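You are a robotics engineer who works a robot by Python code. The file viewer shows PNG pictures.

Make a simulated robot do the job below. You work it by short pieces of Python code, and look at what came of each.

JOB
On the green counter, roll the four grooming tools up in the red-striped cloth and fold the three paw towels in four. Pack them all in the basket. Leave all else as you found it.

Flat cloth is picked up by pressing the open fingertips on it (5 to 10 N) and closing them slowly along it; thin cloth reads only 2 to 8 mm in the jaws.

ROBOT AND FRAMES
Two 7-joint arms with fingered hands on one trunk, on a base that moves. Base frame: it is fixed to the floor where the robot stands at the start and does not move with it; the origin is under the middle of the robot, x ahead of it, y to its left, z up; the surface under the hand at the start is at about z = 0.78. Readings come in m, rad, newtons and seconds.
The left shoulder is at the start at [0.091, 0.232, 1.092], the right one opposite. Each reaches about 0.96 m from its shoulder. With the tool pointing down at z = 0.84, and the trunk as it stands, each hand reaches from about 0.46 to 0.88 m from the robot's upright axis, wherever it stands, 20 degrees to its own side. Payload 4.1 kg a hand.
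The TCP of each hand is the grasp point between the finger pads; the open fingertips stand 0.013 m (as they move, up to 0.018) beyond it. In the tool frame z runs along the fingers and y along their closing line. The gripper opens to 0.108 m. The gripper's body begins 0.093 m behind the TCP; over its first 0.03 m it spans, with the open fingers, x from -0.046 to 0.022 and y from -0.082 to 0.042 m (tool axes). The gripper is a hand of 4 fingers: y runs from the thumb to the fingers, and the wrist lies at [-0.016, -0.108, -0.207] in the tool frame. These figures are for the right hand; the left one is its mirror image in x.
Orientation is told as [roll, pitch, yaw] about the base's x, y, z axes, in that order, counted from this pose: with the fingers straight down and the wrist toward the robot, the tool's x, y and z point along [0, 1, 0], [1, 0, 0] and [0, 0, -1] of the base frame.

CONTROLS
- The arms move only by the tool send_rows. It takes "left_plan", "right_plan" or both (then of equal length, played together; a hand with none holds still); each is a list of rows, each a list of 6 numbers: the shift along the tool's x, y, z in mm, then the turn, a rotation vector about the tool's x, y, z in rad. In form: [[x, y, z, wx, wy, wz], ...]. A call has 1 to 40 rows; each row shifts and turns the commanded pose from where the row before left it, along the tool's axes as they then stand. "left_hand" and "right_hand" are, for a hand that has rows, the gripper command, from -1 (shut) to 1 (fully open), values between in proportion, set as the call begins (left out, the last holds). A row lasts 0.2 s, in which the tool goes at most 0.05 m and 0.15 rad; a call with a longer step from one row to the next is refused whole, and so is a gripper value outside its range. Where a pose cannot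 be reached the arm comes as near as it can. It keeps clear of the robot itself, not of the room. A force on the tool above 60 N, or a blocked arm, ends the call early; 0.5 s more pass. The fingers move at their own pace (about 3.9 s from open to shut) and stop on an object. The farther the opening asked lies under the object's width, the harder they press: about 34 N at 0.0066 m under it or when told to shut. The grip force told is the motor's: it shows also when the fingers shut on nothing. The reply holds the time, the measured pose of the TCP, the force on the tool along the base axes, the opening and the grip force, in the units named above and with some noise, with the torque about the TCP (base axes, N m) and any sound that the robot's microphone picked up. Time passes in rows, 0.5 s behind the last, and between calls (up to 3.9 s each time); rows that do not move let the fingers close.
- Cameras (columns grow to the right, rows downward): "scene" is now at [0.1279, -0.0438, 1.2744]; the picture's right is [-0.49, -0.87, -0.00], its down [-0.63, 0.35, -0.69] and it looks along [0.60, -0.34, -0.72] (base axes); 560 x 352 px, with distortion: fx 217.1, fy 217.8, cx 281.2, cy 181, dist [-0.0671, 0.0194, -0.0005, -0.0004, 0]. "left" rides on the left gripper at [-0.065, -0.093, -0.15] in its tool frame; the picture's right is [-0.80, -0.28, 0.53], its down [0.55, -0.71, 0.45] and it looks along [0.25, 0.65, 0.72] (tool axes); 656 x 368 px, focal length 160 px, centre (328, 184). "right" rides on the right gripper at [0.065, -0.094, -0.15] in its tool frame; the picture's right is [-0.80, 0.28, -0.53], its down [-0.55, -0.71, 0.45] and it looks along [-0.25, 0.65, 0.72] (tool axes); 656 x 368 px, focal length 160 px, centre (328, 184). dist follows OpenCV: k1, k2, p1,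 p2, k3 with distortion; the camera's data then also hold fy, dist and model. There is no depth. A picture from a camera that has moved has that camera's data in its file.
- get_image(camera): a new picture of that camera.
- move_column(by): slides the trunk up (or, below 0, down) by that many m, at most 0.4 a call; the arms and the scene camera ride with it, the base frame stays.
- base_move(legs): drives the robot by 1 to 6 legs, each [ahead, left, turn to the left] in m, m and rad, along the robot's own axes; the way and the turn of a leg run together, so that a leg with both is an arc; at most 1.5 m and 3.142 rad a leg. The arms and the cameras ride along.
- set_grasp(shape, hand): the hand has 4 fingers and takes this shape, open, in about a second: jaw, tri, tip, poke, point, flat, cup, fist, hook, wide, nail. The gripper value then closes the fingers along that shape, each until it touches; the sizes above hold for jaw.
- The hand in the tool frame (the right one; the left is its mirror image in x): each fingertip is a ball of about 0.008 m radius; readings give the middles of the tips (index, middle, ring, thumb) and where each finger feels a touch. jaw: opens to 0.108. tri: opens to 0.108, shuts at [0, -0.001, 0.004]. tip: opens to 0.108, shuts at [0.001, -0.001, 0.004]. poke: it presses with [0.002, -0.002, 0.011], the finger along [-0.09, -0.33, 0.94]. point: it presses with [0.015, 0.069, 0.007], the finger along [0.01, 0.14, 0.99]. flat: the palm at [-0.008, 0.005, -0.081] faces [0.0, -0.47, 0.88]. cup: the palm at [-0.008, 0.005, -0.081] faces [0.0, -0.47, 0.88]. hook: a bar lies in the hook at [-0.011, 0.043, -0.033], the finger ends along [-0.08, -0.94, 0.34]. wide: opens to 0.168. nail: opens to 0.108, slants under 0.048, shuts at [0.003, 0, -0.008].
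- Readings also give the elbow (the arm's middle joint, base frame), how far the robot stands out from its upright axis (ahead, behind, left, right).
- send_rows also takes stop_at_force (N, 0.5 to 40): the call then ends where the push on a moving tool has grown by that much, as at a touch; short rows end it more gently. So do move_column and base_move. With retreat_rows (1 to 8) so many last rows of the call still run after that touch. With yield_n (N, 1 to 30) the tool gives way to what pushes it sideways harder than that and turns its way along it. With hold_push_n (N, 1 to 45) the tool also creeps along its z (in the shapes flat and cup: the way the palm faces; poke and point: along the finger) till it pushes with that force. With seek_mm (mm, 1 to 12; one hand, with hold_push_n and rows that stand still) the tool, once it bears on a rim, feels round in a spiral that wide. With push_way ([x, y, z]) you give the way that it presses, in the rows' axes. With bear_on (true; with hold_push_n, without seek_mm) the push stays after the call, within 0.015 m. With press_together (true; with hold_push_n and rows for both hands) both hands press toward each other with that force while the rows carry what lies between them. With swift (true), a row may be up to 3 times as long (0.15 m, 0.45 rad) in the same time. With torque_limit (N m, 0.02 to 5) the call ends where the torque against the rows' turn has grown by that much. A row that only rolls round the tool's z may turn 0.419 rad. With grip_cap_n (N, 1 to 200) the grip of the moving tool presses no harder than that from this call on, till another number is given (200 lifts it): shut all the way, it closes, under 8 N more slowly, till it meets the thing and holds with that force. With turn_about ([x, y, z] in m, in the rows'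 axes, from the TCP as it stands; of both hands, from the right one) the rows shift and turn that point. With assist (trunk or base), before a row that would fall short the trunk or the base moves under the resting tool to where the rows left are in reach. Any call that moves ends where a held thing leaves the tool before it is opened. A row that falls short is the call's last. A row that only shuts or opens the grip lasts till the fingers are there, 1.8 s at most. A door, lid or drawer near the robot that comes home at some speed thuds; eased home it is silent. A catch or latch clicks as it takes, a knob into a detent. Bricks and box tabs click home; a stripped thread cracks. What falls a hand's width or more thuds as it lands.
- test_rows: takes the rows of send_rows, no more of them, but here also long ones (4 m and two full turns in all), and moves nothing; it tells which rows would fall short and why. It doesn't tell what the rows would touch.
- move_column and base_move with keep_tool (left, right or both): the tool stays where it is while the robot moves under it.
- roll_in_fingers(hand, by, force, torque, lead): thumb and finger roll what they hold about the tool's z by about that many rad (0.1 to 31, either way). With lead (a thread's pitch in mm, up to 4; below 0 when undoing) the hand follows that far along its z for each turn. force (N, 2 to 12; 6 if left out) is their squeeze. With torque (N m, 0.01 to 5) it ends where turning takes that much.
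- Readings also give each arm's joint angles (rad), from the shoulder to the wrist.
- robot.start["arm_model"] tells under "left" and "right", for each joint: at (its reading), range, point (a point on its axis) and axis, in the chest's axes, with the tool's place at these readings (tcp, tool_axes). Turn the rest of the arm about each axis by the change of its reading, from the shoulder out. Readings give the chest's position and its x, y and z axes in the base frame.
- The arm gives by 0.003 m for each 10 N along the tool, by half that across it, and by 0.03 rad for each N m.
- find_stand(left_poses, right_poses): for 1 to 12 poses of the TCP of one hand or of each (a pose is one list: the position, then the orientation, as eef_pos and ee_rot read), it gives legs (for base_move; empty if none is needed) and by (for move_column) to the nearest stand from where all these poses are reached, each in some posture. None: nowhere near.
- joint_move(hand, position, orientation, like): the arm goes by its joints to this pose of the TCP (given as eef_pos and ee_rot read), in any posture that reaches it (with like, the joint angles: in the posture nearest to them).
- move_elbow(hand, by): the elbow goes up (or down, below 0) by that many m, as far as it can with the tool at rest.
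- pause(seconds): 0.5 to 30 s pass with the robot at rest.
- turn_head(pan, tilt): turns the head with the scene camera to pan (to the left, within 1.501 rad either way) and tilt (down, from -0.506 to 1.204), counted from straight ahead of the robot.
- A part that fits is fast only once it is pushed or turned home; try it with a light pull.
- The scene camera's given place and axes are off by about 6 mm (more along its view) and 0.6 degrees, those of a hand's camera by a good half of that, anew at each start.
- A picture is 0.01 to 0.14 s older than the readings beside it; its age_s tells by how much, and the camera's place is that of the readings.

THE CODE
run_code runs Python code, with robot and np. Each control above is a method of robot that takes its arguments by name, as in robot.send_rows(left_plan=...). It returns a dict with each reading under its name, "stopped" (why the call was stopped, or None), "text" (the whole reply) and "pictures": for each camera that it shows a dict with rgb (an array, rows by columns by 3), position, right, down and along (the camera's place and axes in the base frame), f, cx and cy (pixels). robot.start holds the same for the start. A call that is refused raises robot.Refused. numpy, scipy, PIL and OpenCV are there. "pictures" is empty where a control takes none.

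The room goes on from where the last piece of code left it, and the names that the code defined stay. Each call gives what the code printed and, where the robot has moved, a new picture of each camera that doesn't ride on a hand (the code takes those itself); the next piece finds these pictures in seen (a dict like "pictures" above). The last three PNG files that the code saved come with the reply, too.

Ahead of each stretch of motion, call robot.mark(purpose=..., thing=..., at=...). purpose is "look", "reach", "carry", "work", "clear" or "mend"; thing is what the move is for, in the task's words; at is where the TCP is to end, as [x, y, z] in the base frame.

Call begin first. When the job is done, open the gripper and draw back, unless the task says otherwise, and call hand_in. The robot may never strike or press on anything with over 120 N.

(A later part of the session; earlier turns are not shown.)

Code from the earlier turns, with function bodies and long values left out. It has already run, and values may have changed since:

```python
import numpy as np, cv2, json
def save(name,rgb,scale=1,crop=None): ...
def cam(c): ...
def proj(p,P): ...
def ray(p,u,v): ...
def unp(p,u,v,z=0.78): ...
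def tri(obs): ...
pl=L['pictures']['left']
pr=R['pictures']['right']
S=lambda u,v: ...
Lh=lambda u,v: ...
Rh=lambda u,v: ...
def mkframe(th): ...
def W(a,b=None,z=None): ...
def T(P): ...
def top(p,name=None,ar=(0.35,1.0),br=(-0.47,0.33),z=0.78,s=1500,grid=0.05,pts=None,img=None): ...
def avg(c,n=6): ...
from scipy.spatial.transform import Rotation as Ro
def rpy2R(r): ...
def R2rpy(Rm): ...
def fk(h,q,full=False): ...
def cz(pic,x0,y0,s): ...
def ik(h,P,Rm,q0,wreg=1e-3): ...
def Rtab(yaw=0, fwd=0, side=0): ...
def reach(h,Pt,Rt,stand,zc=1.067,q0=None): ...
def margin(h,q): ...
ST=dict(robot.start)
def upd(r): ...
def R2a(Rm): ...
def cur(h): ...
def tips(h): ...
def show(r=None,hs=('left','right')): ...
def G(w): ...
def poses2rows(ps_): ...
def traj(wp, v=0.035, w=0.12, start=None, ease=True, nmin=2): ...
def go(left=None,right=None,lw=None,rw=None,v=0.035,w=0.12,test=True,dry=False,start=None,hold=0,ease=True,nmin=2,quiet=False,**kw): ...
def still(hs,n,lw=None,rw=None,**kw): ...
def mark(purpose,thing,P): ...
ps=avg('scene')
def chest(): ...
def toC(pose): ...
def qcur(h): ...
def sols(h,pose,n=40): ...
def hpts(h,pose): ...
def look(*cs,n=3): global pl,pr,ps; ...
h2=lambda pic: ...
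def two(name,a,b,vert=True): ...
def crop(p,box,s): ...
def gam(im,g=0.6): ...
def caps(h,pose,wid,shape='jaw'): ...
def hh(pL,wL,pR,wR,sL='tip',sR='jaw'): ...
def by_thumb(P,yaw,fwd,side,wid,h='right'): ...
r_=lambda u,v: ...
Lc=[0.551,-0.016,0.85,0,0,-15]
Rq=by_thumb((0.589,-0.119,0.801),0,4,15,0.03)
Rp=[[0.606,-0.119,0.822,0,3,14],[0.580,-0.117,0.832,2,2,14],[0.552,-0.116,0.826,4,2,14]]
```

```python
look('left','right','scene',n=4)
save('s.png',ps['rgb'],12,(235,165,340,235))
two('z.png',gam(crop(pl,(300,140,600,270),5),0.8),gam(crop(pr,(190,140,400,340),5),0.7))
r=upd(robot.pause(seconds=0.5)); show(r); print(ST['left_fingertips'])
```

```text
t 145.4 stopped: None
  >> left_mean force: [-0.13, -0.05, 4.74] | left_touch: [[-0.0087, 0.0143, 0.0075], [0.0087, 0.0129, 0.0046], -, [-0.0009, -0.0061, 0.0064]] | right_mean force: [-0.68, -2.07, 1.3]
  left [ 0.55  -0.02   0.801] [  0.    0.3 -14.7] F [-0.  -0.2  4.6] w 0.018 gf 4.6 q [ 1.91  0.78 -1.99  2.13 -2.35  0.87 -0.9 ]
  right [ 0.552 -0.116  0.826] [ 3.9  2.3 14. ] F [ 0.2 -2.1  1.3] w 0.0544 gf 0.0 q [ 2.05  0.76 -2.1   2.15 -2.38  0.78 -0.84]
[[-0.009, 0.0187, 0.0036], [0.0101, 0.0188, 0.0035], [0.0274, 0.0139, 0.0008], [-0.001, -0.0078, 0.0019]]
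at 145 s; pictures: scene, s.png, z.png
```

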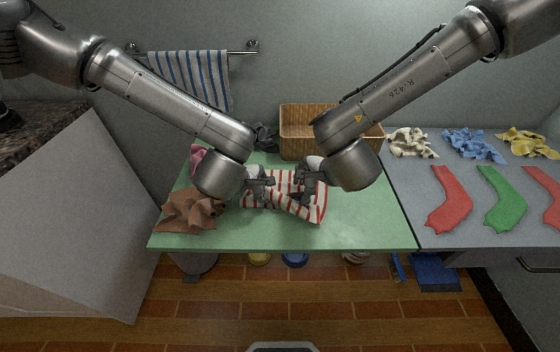

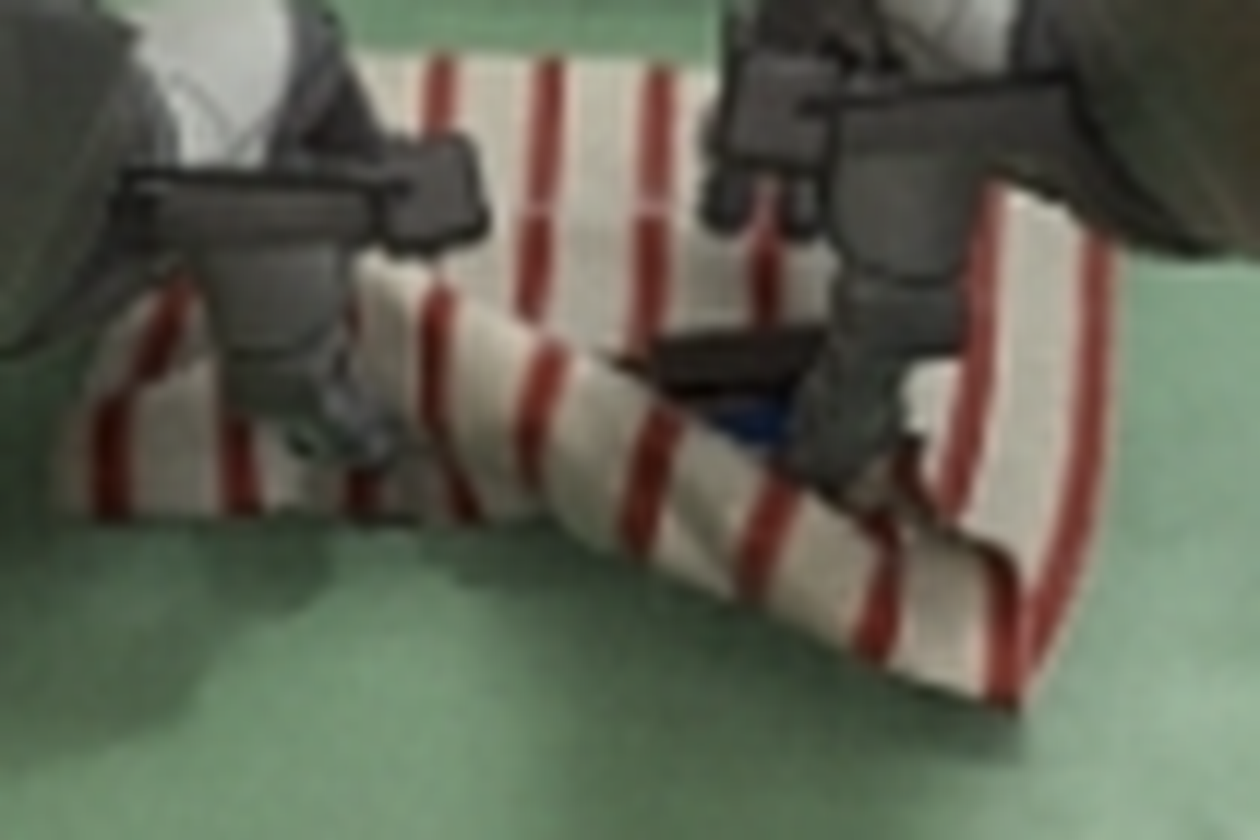

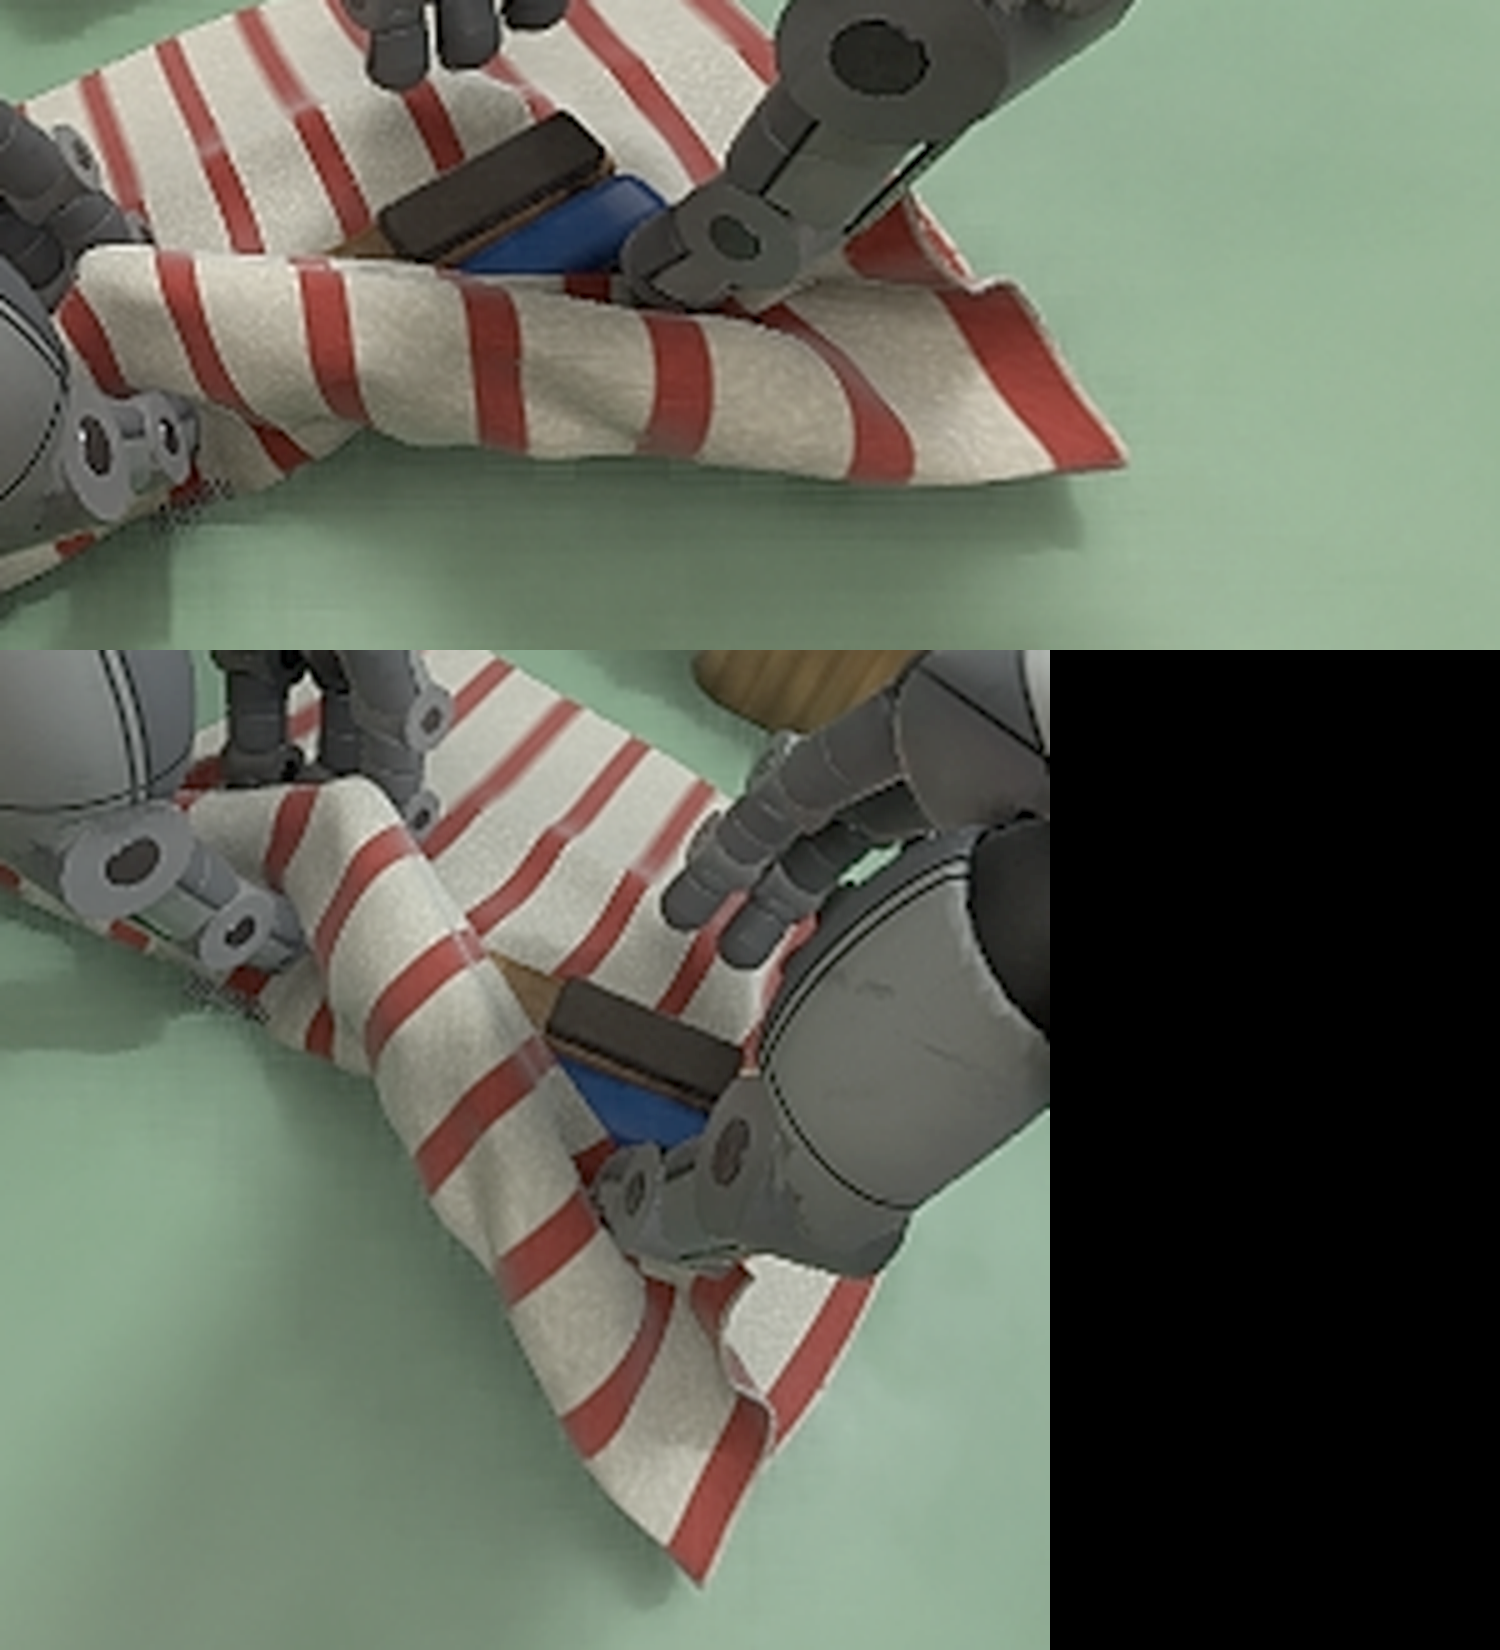

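```python
s_=cz(ps,235,165,12);l_=cz(pl,300,140,5);r_=lambda u,v:cz(pr,190,140,5)(u,v-650)
for k,o in dict(c9=[s_(1015,712),l_(1128,463),r_(701,1586)],n8=[s_(868,660),l_(885,482),r_(575,1440)],n7=[s_(745,595),l_(672,452),r_(505,1290)],n6=[s_(632,550),l_(497,447),r_(425,1180)],f7=[s_(785,482),l_(680,318),r_(585,1215)],f6=[s_(665,410),l_(490,282),r_(530,1055)],f5=[s_(552,347),l_(325,265),r_(462,945)],f4=[s_(440,288),l_(175,256),r_(408,838)],br=[l_(562,113),r_(742,1050)],br2=[l_(380,210),r_(572,978),s_(652,350)]).items():
    P,e=tri(o);print(k,T(P).round(3),np.abs(e).max())
print(tips('right'))
```

```text
c9 [ 0.468 -0.167  0.788] 1.9
n8 [ 0.478 -0.134  0.792] 2.5
n7 [ 0.496 -0.108  0.794] 1.8
n6 [ 0.508 -0.081  0.795] 2.2
f7 [ 0.509 -0.115  0.817] 2.7
f6 [ 0.528 -0.09   0.823] 4.6
f5 [ 0.54  -0.064  0.831] 3.5
f4 [ 0.556 -0.039  0.832] 3.4
br [ 0.568 -0.133  0.806] 0.8
br2 [ 0.569 -0.087  0.796] 2.4
[[ 0.586 -0.104  0.827]
 [ 0.588 -0.123  0.821]
 [ 0.589 -0.142  0.821]
 [ 0.518 -0.12   0.821]]
at 145 s; pictures: none, as the robot has not moved
```

```python
Rp=[[0.560,-0.116,0.835,5,2,15],[0.558,-0.114,0.852,6,2,16],[0.531,-0.110,0.850,7,2,16],[0.528,-0.109,0.822,7,2,16],[0.528,-0.109,0.801,7,3,15]]
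for q in Rp+[[0.555,-0.109,0.80,7,3,15]]: print(hh(cur('left'),0.02,q,0.09,'jaw'))
mark('mend','roll of red-striped cloth (tools swung out)',Rp[-1])
go(right=Rp,rw=0.094,v=[0.008,0.01,0.012,0.012,0.007])
print(tips('right'))
look('left','right','scene',n=2)
two('z.png',gam(crop(pl,(260,70,600,300),3),0.8),gam(crop(pr,(130,90,430,330),3),0.7),False)
```

```text
(np.float64(0.0241), np.int64(17), np.int64(17))
(np.float64(0.0341), np.int64(17), np.int64(17))
(np.float64(0.0336), np.int64(17), np.int64(17))
(np.float64(0.024), np.int64(17), np.int64(17))
(np.float64(0.0242), np.int64(17), np.int64(17))
(np.float64(0.0172), np.int64(17), np.int64(17))
t 148.6 stopped: None
  >> left_touch: [[-0.0101, 0.0144, 0.0113], [0.0091, 0.0131, 0.0054], -, [0.0007, -0.0059, 0.0083]] | right joints allow a turn about the tool's z of: [6.283, -2.967]
  right [ 0.527 -0.109  0.801] [ 7.   2.8 14.9] F [-0.7  0.7  1.9] w 0.0925 gf 0.1 q [ 1.96  0.76 -2.05  2.22 -2.5   0.85 -0.8 ]
[[ 0.579 -0.093  0.803]
 [ 0.583 -0.112  0.797]
 [ 0.586 -0.129  0.797]
 [ 0.475 -0.122  0.795]]
at 149 s; pictures: scene, z.png
```

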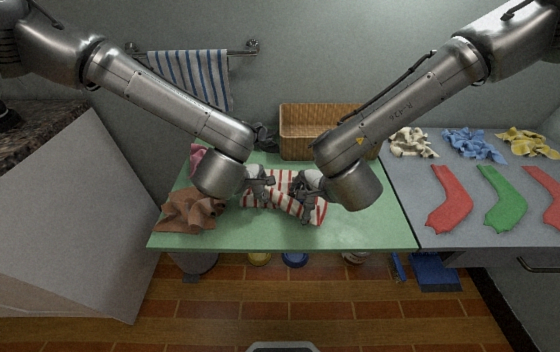

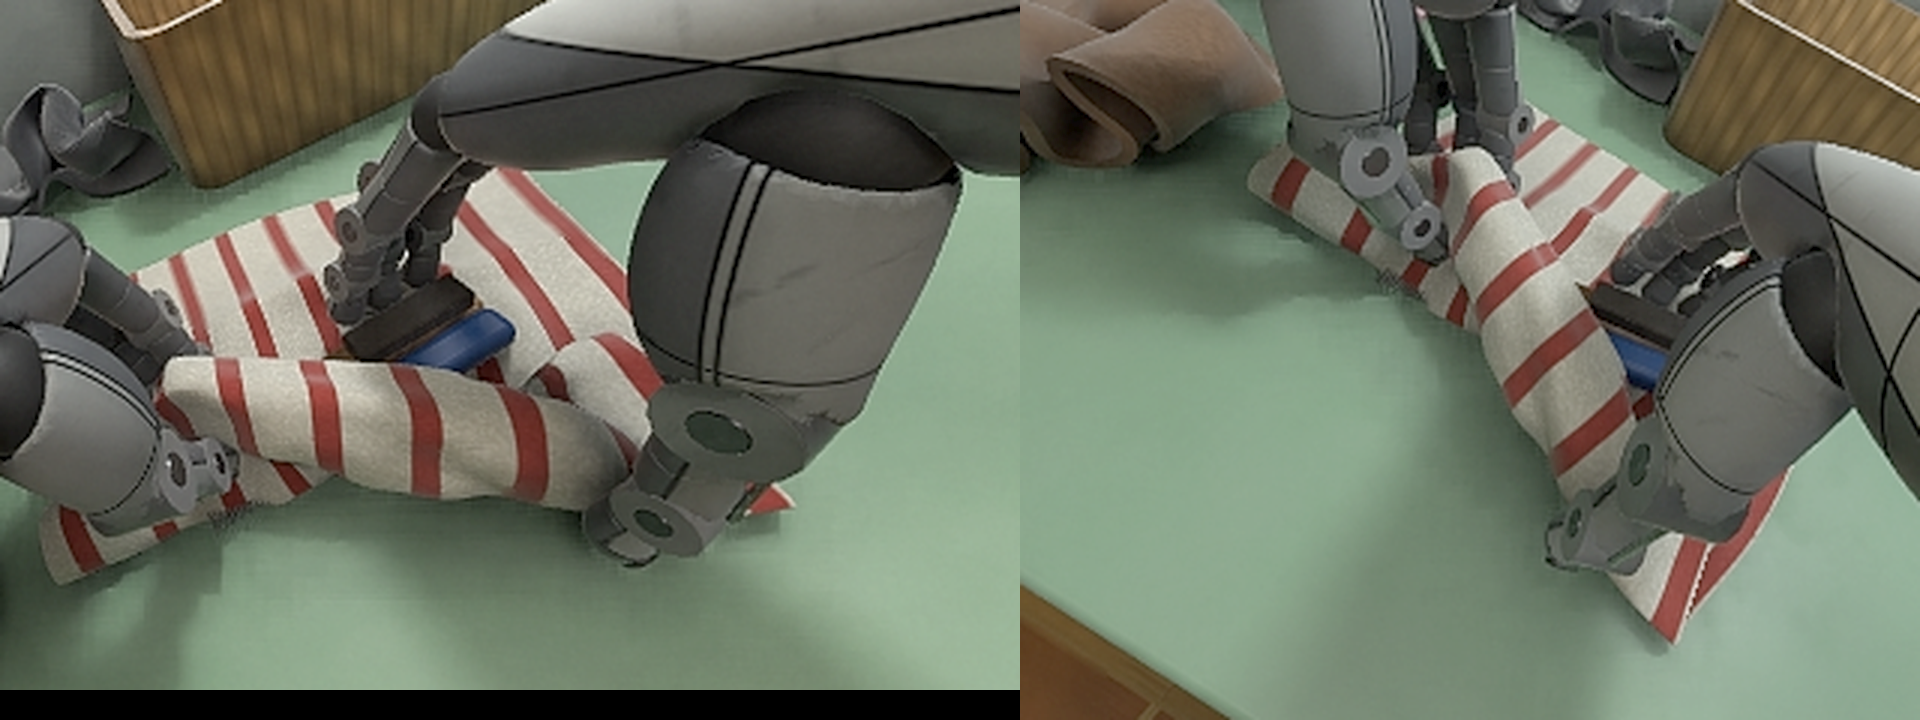

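```python
mark('mend','roll of red-striped cloth (tools swung out)',(0.551,-0.107,0.80))
go(right=[[0.551,-0.107,0.800,7,3,15]],rw=0.046,nmin=9,ease=False,grip_cap_n=6)
print(tips('right'))
look('left','right','scene',n=2)
two('z.png',gam(crop(pl,(260,70,600,300),3),0.8),gam(crop(pr,(130,90,430,330),3),0.7),False);save('s.png',ps['rgb'],12,(235,165,340,235))
```

```text
t 151.0 stopped: None
  >> left_touch: [[-0.0109, 0.014, 0.0108], [0.0102, 0.0132, 0.0059], -, [0.0001, -0.0059, 0.0091]] | right joints allow a turn about the tool's z of: [6.283, -2.967]
  right [ 0.551 -0.106  0.799] [ 7.2  2.8 14.9] F [-1.6  0.7  1.8] w 0.0461 gf 0.2 q [ 1.96  0.74 -2.07  2.14 -2.48  0.79 -0.83]
[[ 0.58  -0.093  0.799]
 [ 0.583 -0.111  0.794]
 [ 0.585 -0.129  0.794]
 [ 0.52  -0.112  0.793]]
at 151 s; pictures: scene, z.png, s.png
```

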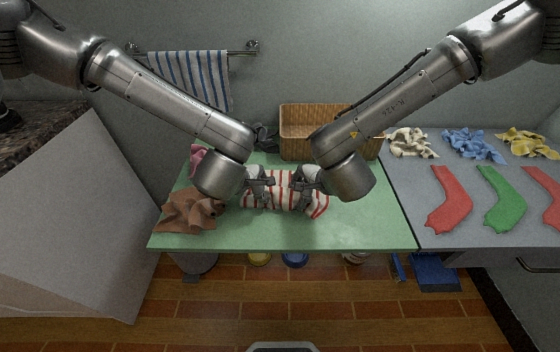

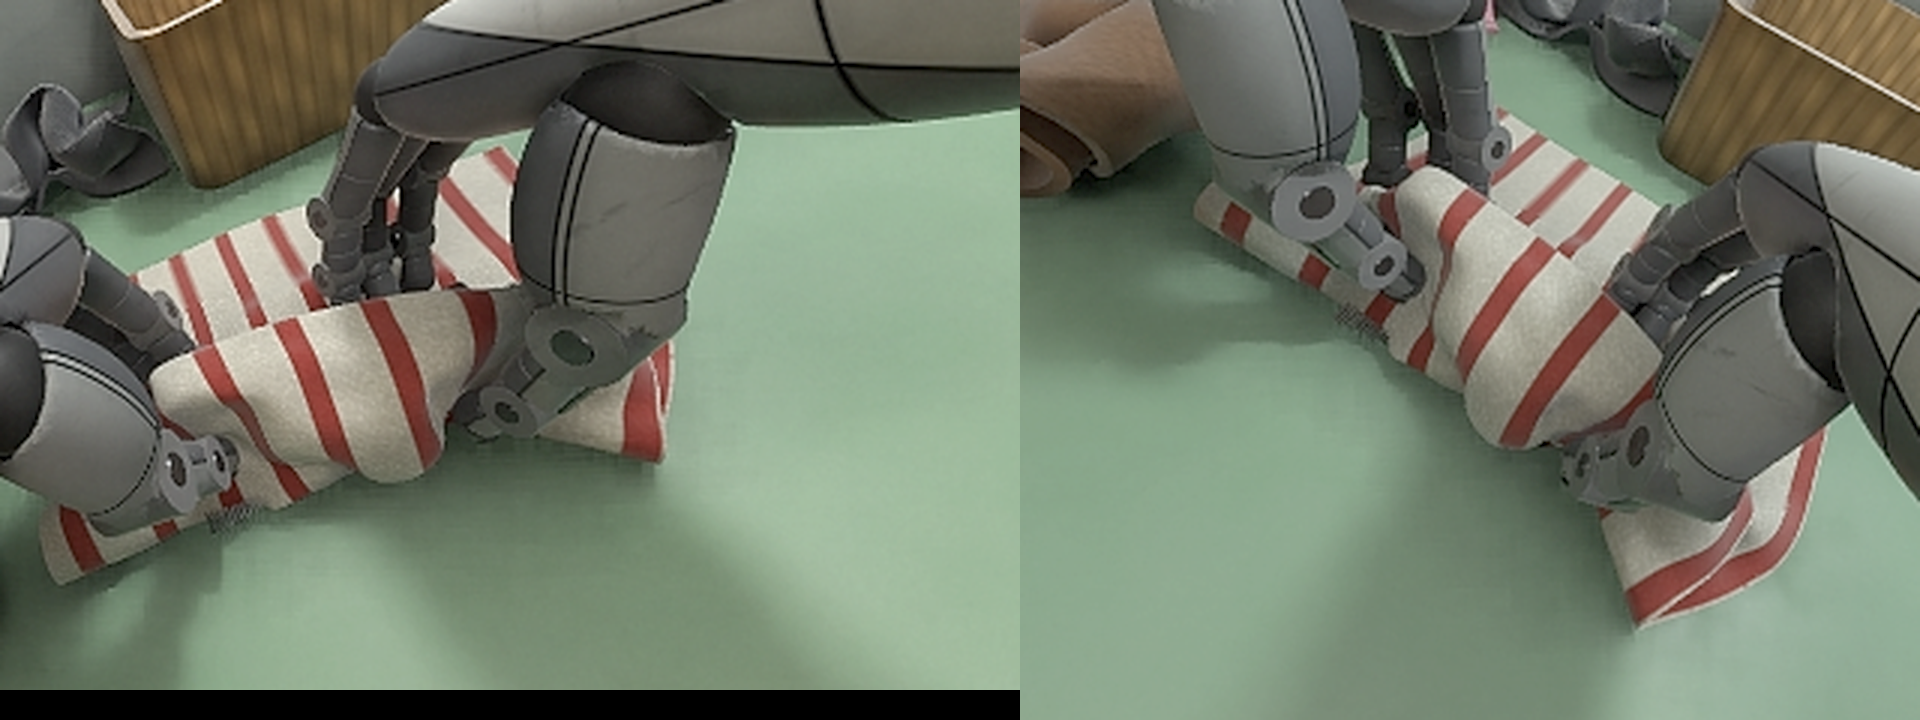

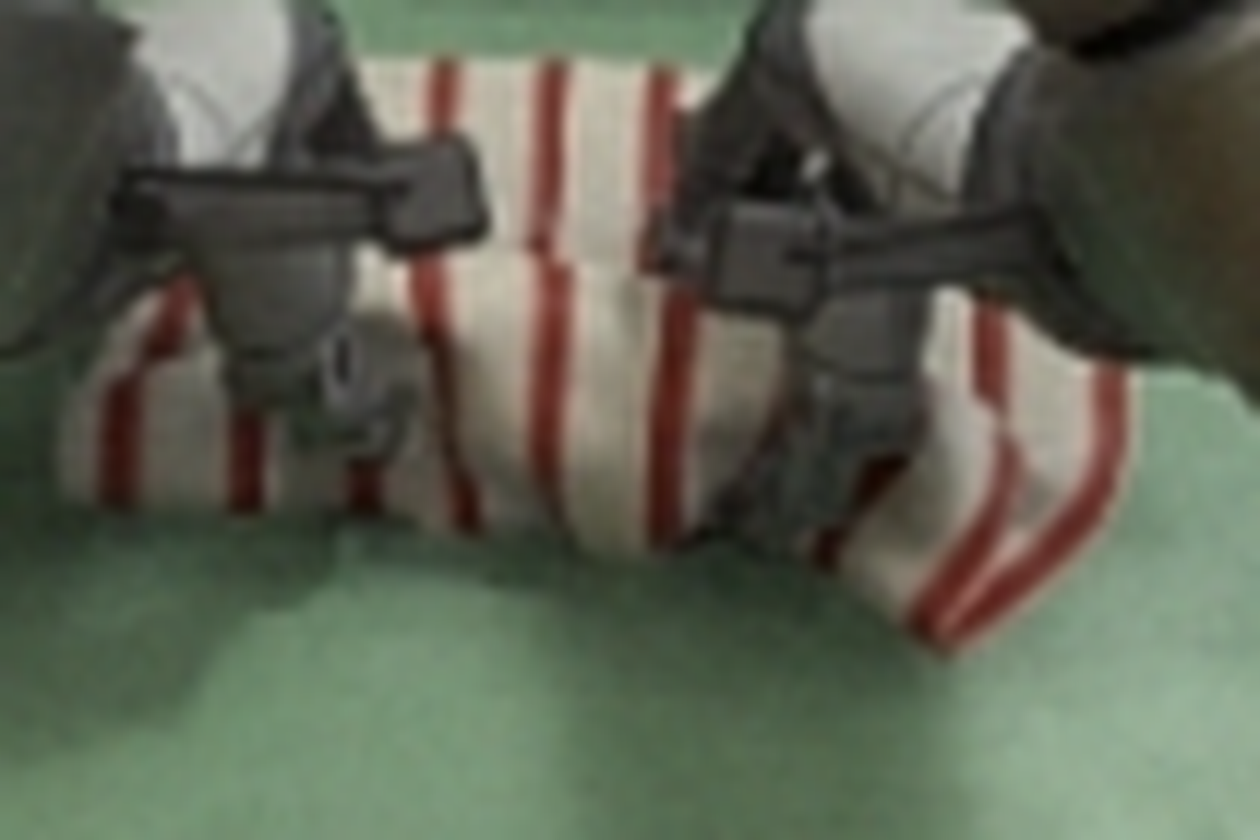

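```python
mark('work','roll the red-striped cloth up',(0.555,-0.106,0.80))
go(right=[[0.555,-0.106,0.7995,7,3,15]],rw=0.0,nmin=3,hold=4,ease=False,grip_cap_n=5); print(tips('right'))
def rotb(pose,c,deg,shift=(0,0,0)):
    Q=Ro.from_euler('y',deg,degrees=True).as_matrix(); pose=np.array(pose,float); c=np.array([c[0],pose[1],c[1]])
    return np.r_[c+Q@(pose[:3]-c)+shift,R2a(Q@Rtab(*pose[3:]))]
cl,cr=cur('left'),cur('right')
c=(0.572,0.793)
Lp=[rotb(cl,c,d,(0.00016*d,0,0.00008*d+0.001)) for d in (15,30,45,60)];Rp=[rotb(cr,c,d,(0.00016*d,0,0.00008*d+0.001)) for d in (15,30,45,60)]
for a,b in zip(Lp,Rp): print(a.round(3),b.round(3),hh(a,0.02,b,0.035,'jaw'),(caps('left',a,0.02)[:,2]-caps('left',a,0.02)[:,3]).min().round(4),(caps('right',b,ST['right_grip_width'])[:,2]-caps('right',b,0.035)[:,3]).min().round(4))
go(left=Lp,right=Rp,v=0.008,w=0.09,dry=True);
look('left','right',n=2)
two('z.png',gam(crop(pl,(260,70,600,300),3),0.8),gam(crop(pr,(130,90,430,330),3),0.7),False)
```

```text
t 152.9 stopped: None
  >> left_mean force: [0.77, -0.89, 6.37] | left_touch: [[-0.0114, 0.0154, 0.0107], [0.0093, 0.0117, 0.0055], -, [0.003, -0.0069, 0.0099]] | right_mean force: [-2.06, 1.52, 3.35] | right_touch: [[0.0091, 0.0163, 0.0037], [-0.0099, 0.0181, 0.0056], [-0.0281, 0.0195, 0.0007], -] | right joints allow a turn about the tool's z of: [6.283, -2.967]
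  right [ 0.555 -0.107  0.801] [ 7.2  3.3 15.3] F [-2.3  0.1  3.9] w 0.0331 gf 5.1 q [ 1.96  0.75 -2.07  2.14 -2.49  0.78 -0.83]
[[ 0.576 -0.094  0.8  ]
 [ 0.58  -0.113  0.795]
 [ 0.583 -0.129  0.796]
 [ 0.529 -0.112  0.795]]
[  0.556  -0.02    0.809  -0.    -14.599 -14.725] [  0.56   -0.107   0.807   7.299 -11.559  17.185] (np.float64(0.0163), np.int64(17), np.int64(17)) 0.7846 0.7806
[  0.563  -0.02    0.815  -0.    -29.599 -14.725] [  0.566  -0.107   0.811   7.989 -26.427  19.29 ] (np.float64(0.0163), np.int64(17), np.int64(17)) 0.7868 0.7793
[  0.57   -0.02    0.819  -0.    -44.599 -14.725] [  0.573  -0.107   0.815   9.53  -41.256  22.032] (np.float64(0.0163), np.int64(17), np.int64(17)) 0.7891 0.7785
[  0.578  -0.02    0.822  -0.    -59.599 -14.725] [  0.58   -0.107   0.817  12.854 -55.98   26.425] (np.float64(0.0163), np.int64(17), np.int64(17)) 0.7913 0.7784
14 rows: every row is in reach
left fingertips at the last pose, as now bent (base frame): [[0.524, -0.259, 0.805], [0.528, -0.242, 0.8], [0.531, -0.223, 0.805], [0.517, -0.247, 0.824]]
right fingertips at the last pose, as now bent (base frame): [[0.504, -0.32, 0.798], [0.495, -0.336, 0.792], [0.489, -0.352, 0.789], [0.473, -0.324, 0.836]]
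at 155 s; pictures: scene, z.png
```

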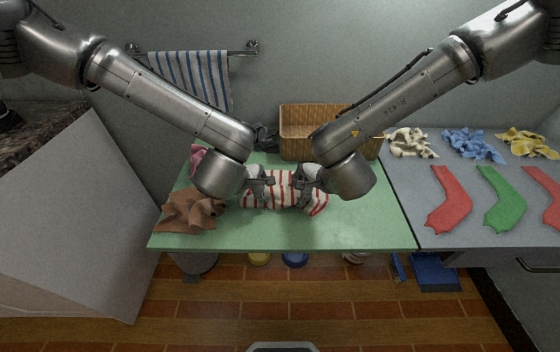

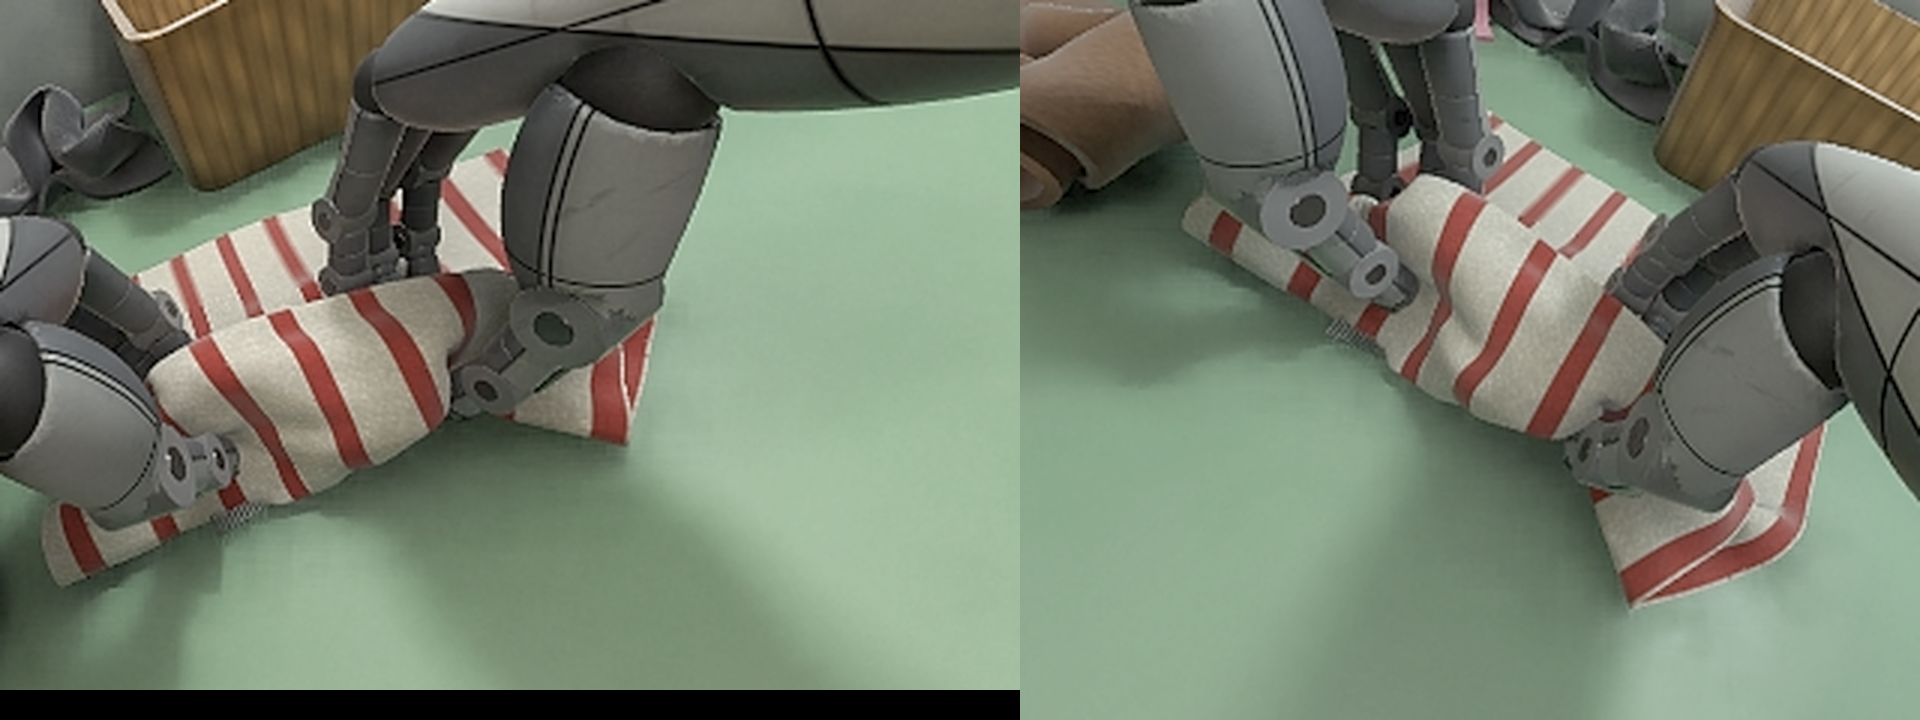

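```python
BK=dict(a0=0.722,a1=0.945,b0=-0.400,b1=-0.060,z=0.885,t=0.008)
def boxd(P,lo,hi): return np.linalg.norm(np.maximum(0,np.maximum(lo-P,P-hi)),axis=-1)
def bk(h,pose,wid,shape='jaw'):
    C=caps(h,pose,wid,shape);P=C[:,:3];B=BK;t=B['t']
    walls=[((B['a0'],B['b0'],0.78),(B['a0']+t,B['b1'],B['z'])),((B['a1']-t,B['b0'],0.78),(B['a1'],B['b1'],B['z'])),((B['a0'],B['b0'],0.78),(B['a1'],B['b0']+t,B['z'])),((B['a0'],B['b1']-t,0.78),(B['a1'],B['b1'],B['z']))]
    return round(float(min((boxd(P,np.array(l),np.array(u))-C[:,3]).min() for l,u in walls)),4)
def low(h,pose,wid,shape='jaw'):
    C=caps(h,pose,wid,shape);return round(float((C[:,2]-C[:,3]).min()),4)
cl,cr=cur('left'),cur('right')
ds=(16,32,48,64)
Lp=[rotb(cl,c,d,(-0.00015*d,0,0.00019*d+0.001)) for d in ds];Rp=[rotb(cr,c,d,(-0.00015*d,0,0.00019*d+0.001)) for d in ds]
for a,b in zip(Lp,Rp): print(b.round(3),bk('left',a,0.02),bk('right',b,0.035),low('right',b,0.035))
mark('work','roll the red-striped cloth up',Rp[-1])
if bk('right',Rp[-1],0.035)>0.012:
    go(left=Lp,right=Rp,v=0.008,w=0.09)
    look('left','right','scene',n=2)
    two('z.png',gam(crop(pl,(260,70,600,330),3),0.8),gam(crop(pr,(130,70,430,330),3),0.7),False);save('s.png',ps['rgb'],10,(225,155,350,235))
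```

```text
[  0.555  -0.107   0.809   7.326 -12.551  17.316] 0.1156 0.1016 0.7821
[  0.557  -0.107   0.815   8.135 -28.408  19.606] 0.0965 0.0836 0.7822
[  0.559  -0.107   0.821  10.    -44.212  22.725] 0.0819 0.0673 0.7831
[  0.562  -0.107   0.825  14.356 -59.868  28.196] 0.0718 0.0417 0.7847
t 159.4 stopped: None
  >> left_touch: [[-0.0098, 0.0142, -0.0125], -, -, -] | left joints allow a turn about the tool's z of: [0.698, -1.222] | right joints allow a turn about the tool's z of: [1.396, -0.524]
  left [ 0.56  -0.02   0.826] [ -0.3 -63.8 -15.3] F [-1.4 -4.3 -0.2] w 0.004 gf 3.6 q [ 1.64  0.69 -1.94  1.25 -0.7   1.29 -2.4 ]
  right [ 0.562 -0.106  0.824] [ 14.4 -59.9  28.4] F [-0.3  1.7  1.1] w 0.0115 gf 3.2 q [ 1.66  0.71 -2.    1.3  -0.6   1.17 -2.54]
at 161 s; pictures: scene, z.png, s.png
```

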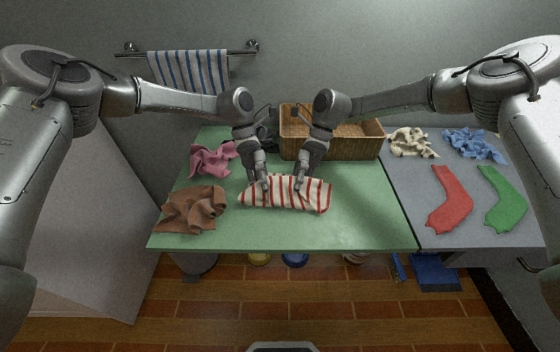

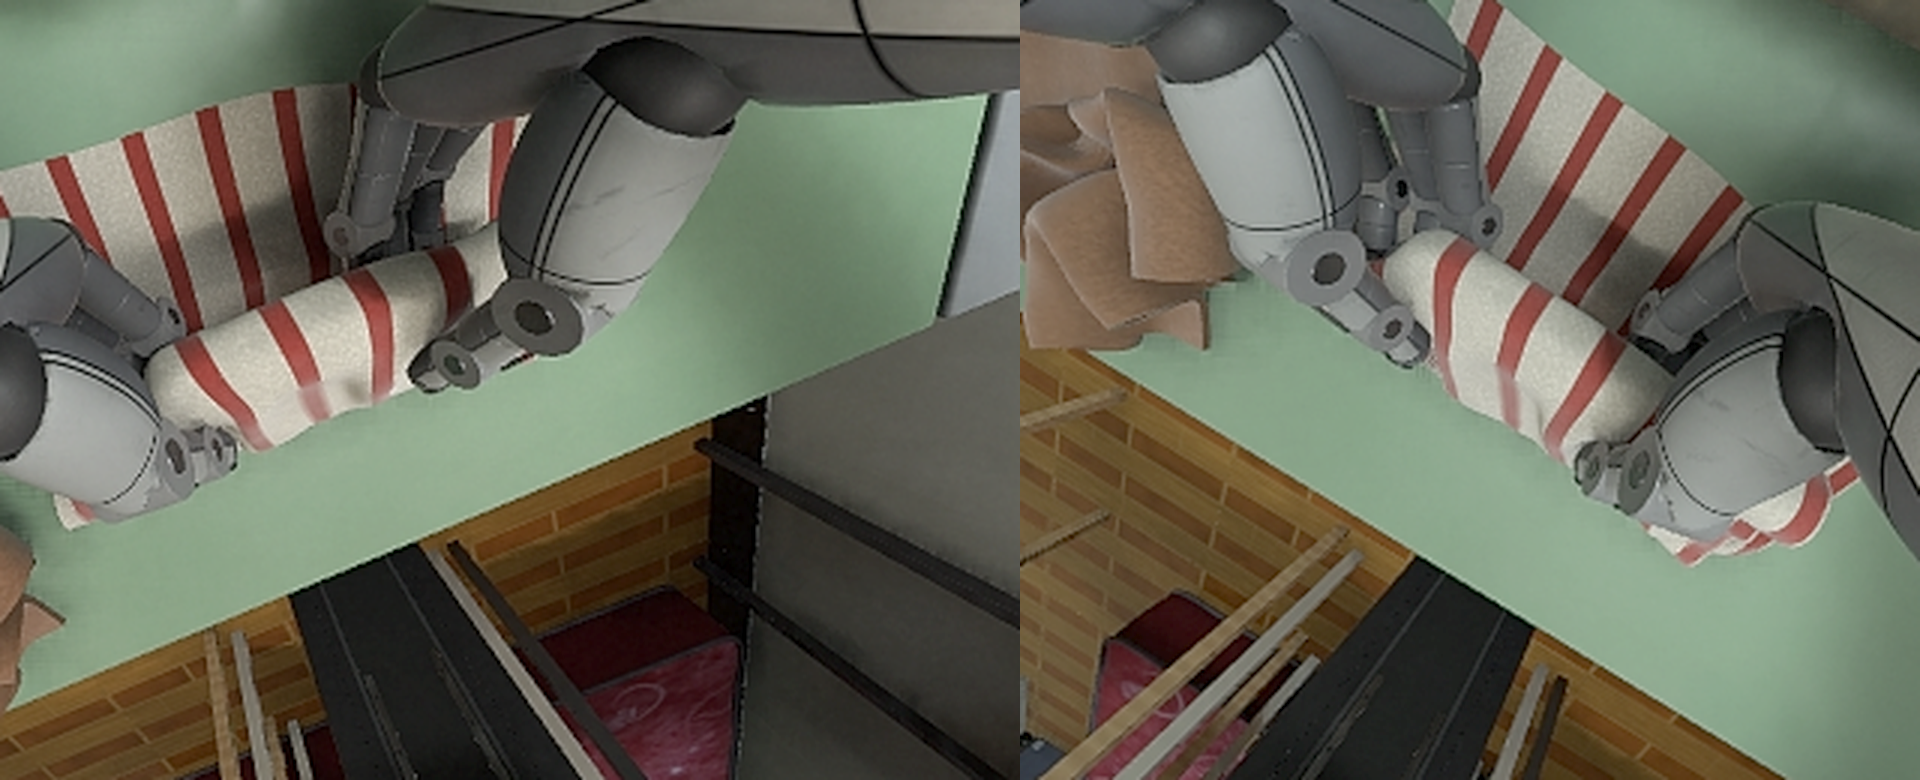

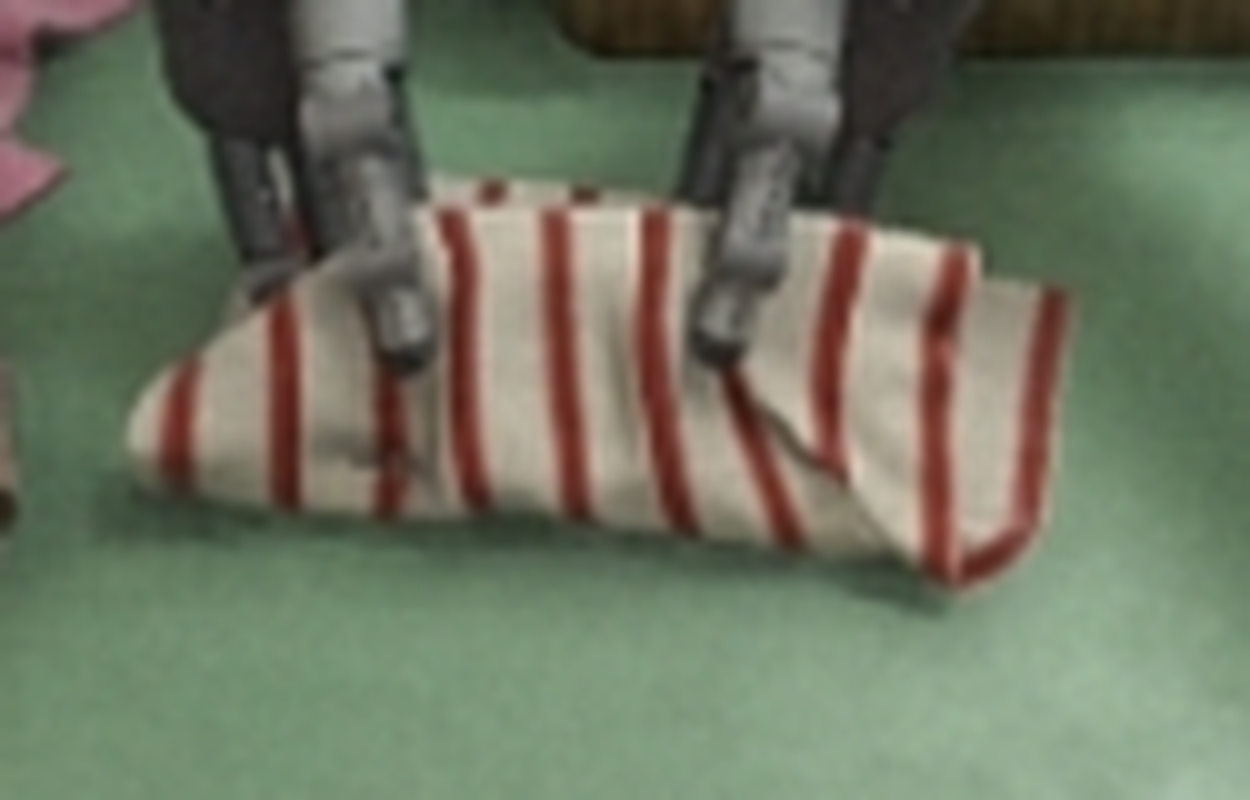

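```python
r=upd(robot.pause(seconds=0.5)); show(r); print(ST['left_fingertips'],ST['right_fingertips']); print(tips('left'),tips('right'))
look('left','right','scene',n=3)
two('z.png',gam(crop(pl,(260,80,480,260),4.2),0.8),gam(crop(pr,(190,100,460,280),4.2),0.7),False);save('s.png',ps['rgb'],10,(225,155,350,235))
```

```text
t 161.2 stopped: None
  >> left_mean force: [-3.05, -3.48, -0.21] | left_touch: [[-0.0098, 0.0143, -0.0118], -, -, -] | right_mean force: [0.34, 1.45, 1.03]
  left [ 0.56  -0.02   0.826] [ -0.3 -63.8 -15.3] F [-1.5 -4.4 -0.1] w 0.004 gf 3.7 q [ 1.64  0.69 -1.94  1.25 -0.7   1.29 -2.4 ]
  right [ 0.562 -0.106  0.824] [ 14.4 -59.9  28.4] F [-0.3  1.4  0.9] w 0.0115 gf 2.8 q [ 1.66  0.71 -2.    1.3  -0.6   1.17 -2.54]
[[-0.0082, 0.0109, 0.0035], [0.0098, 0.0101, 0.0038], [0.0277, 0.0066, 0.0001], [-0.0015, -0.0045, 0.002]] [[0.0088, 0.009, 0.0045], [-0.0099, 0.0126, 0.0044], [-0.0268, 0.0243, -0.0004], [0.0003, -0.012, 0.0018]]
[[ 0.564 -0.029  0.815]
 [ 0.559 -0.011  0.814]
 [ 0.556  0.007  0.817]
 [ 0.557 -0.022  0.829]] [[ 0.564 -0.096  0.816]
 [ 0.563 -0.113  0.808]
 [ 0.57  -0.129  0.796]
 [ 0.555 -0.107  0.833]]
at 161 s; pictures: scene, s.png
```

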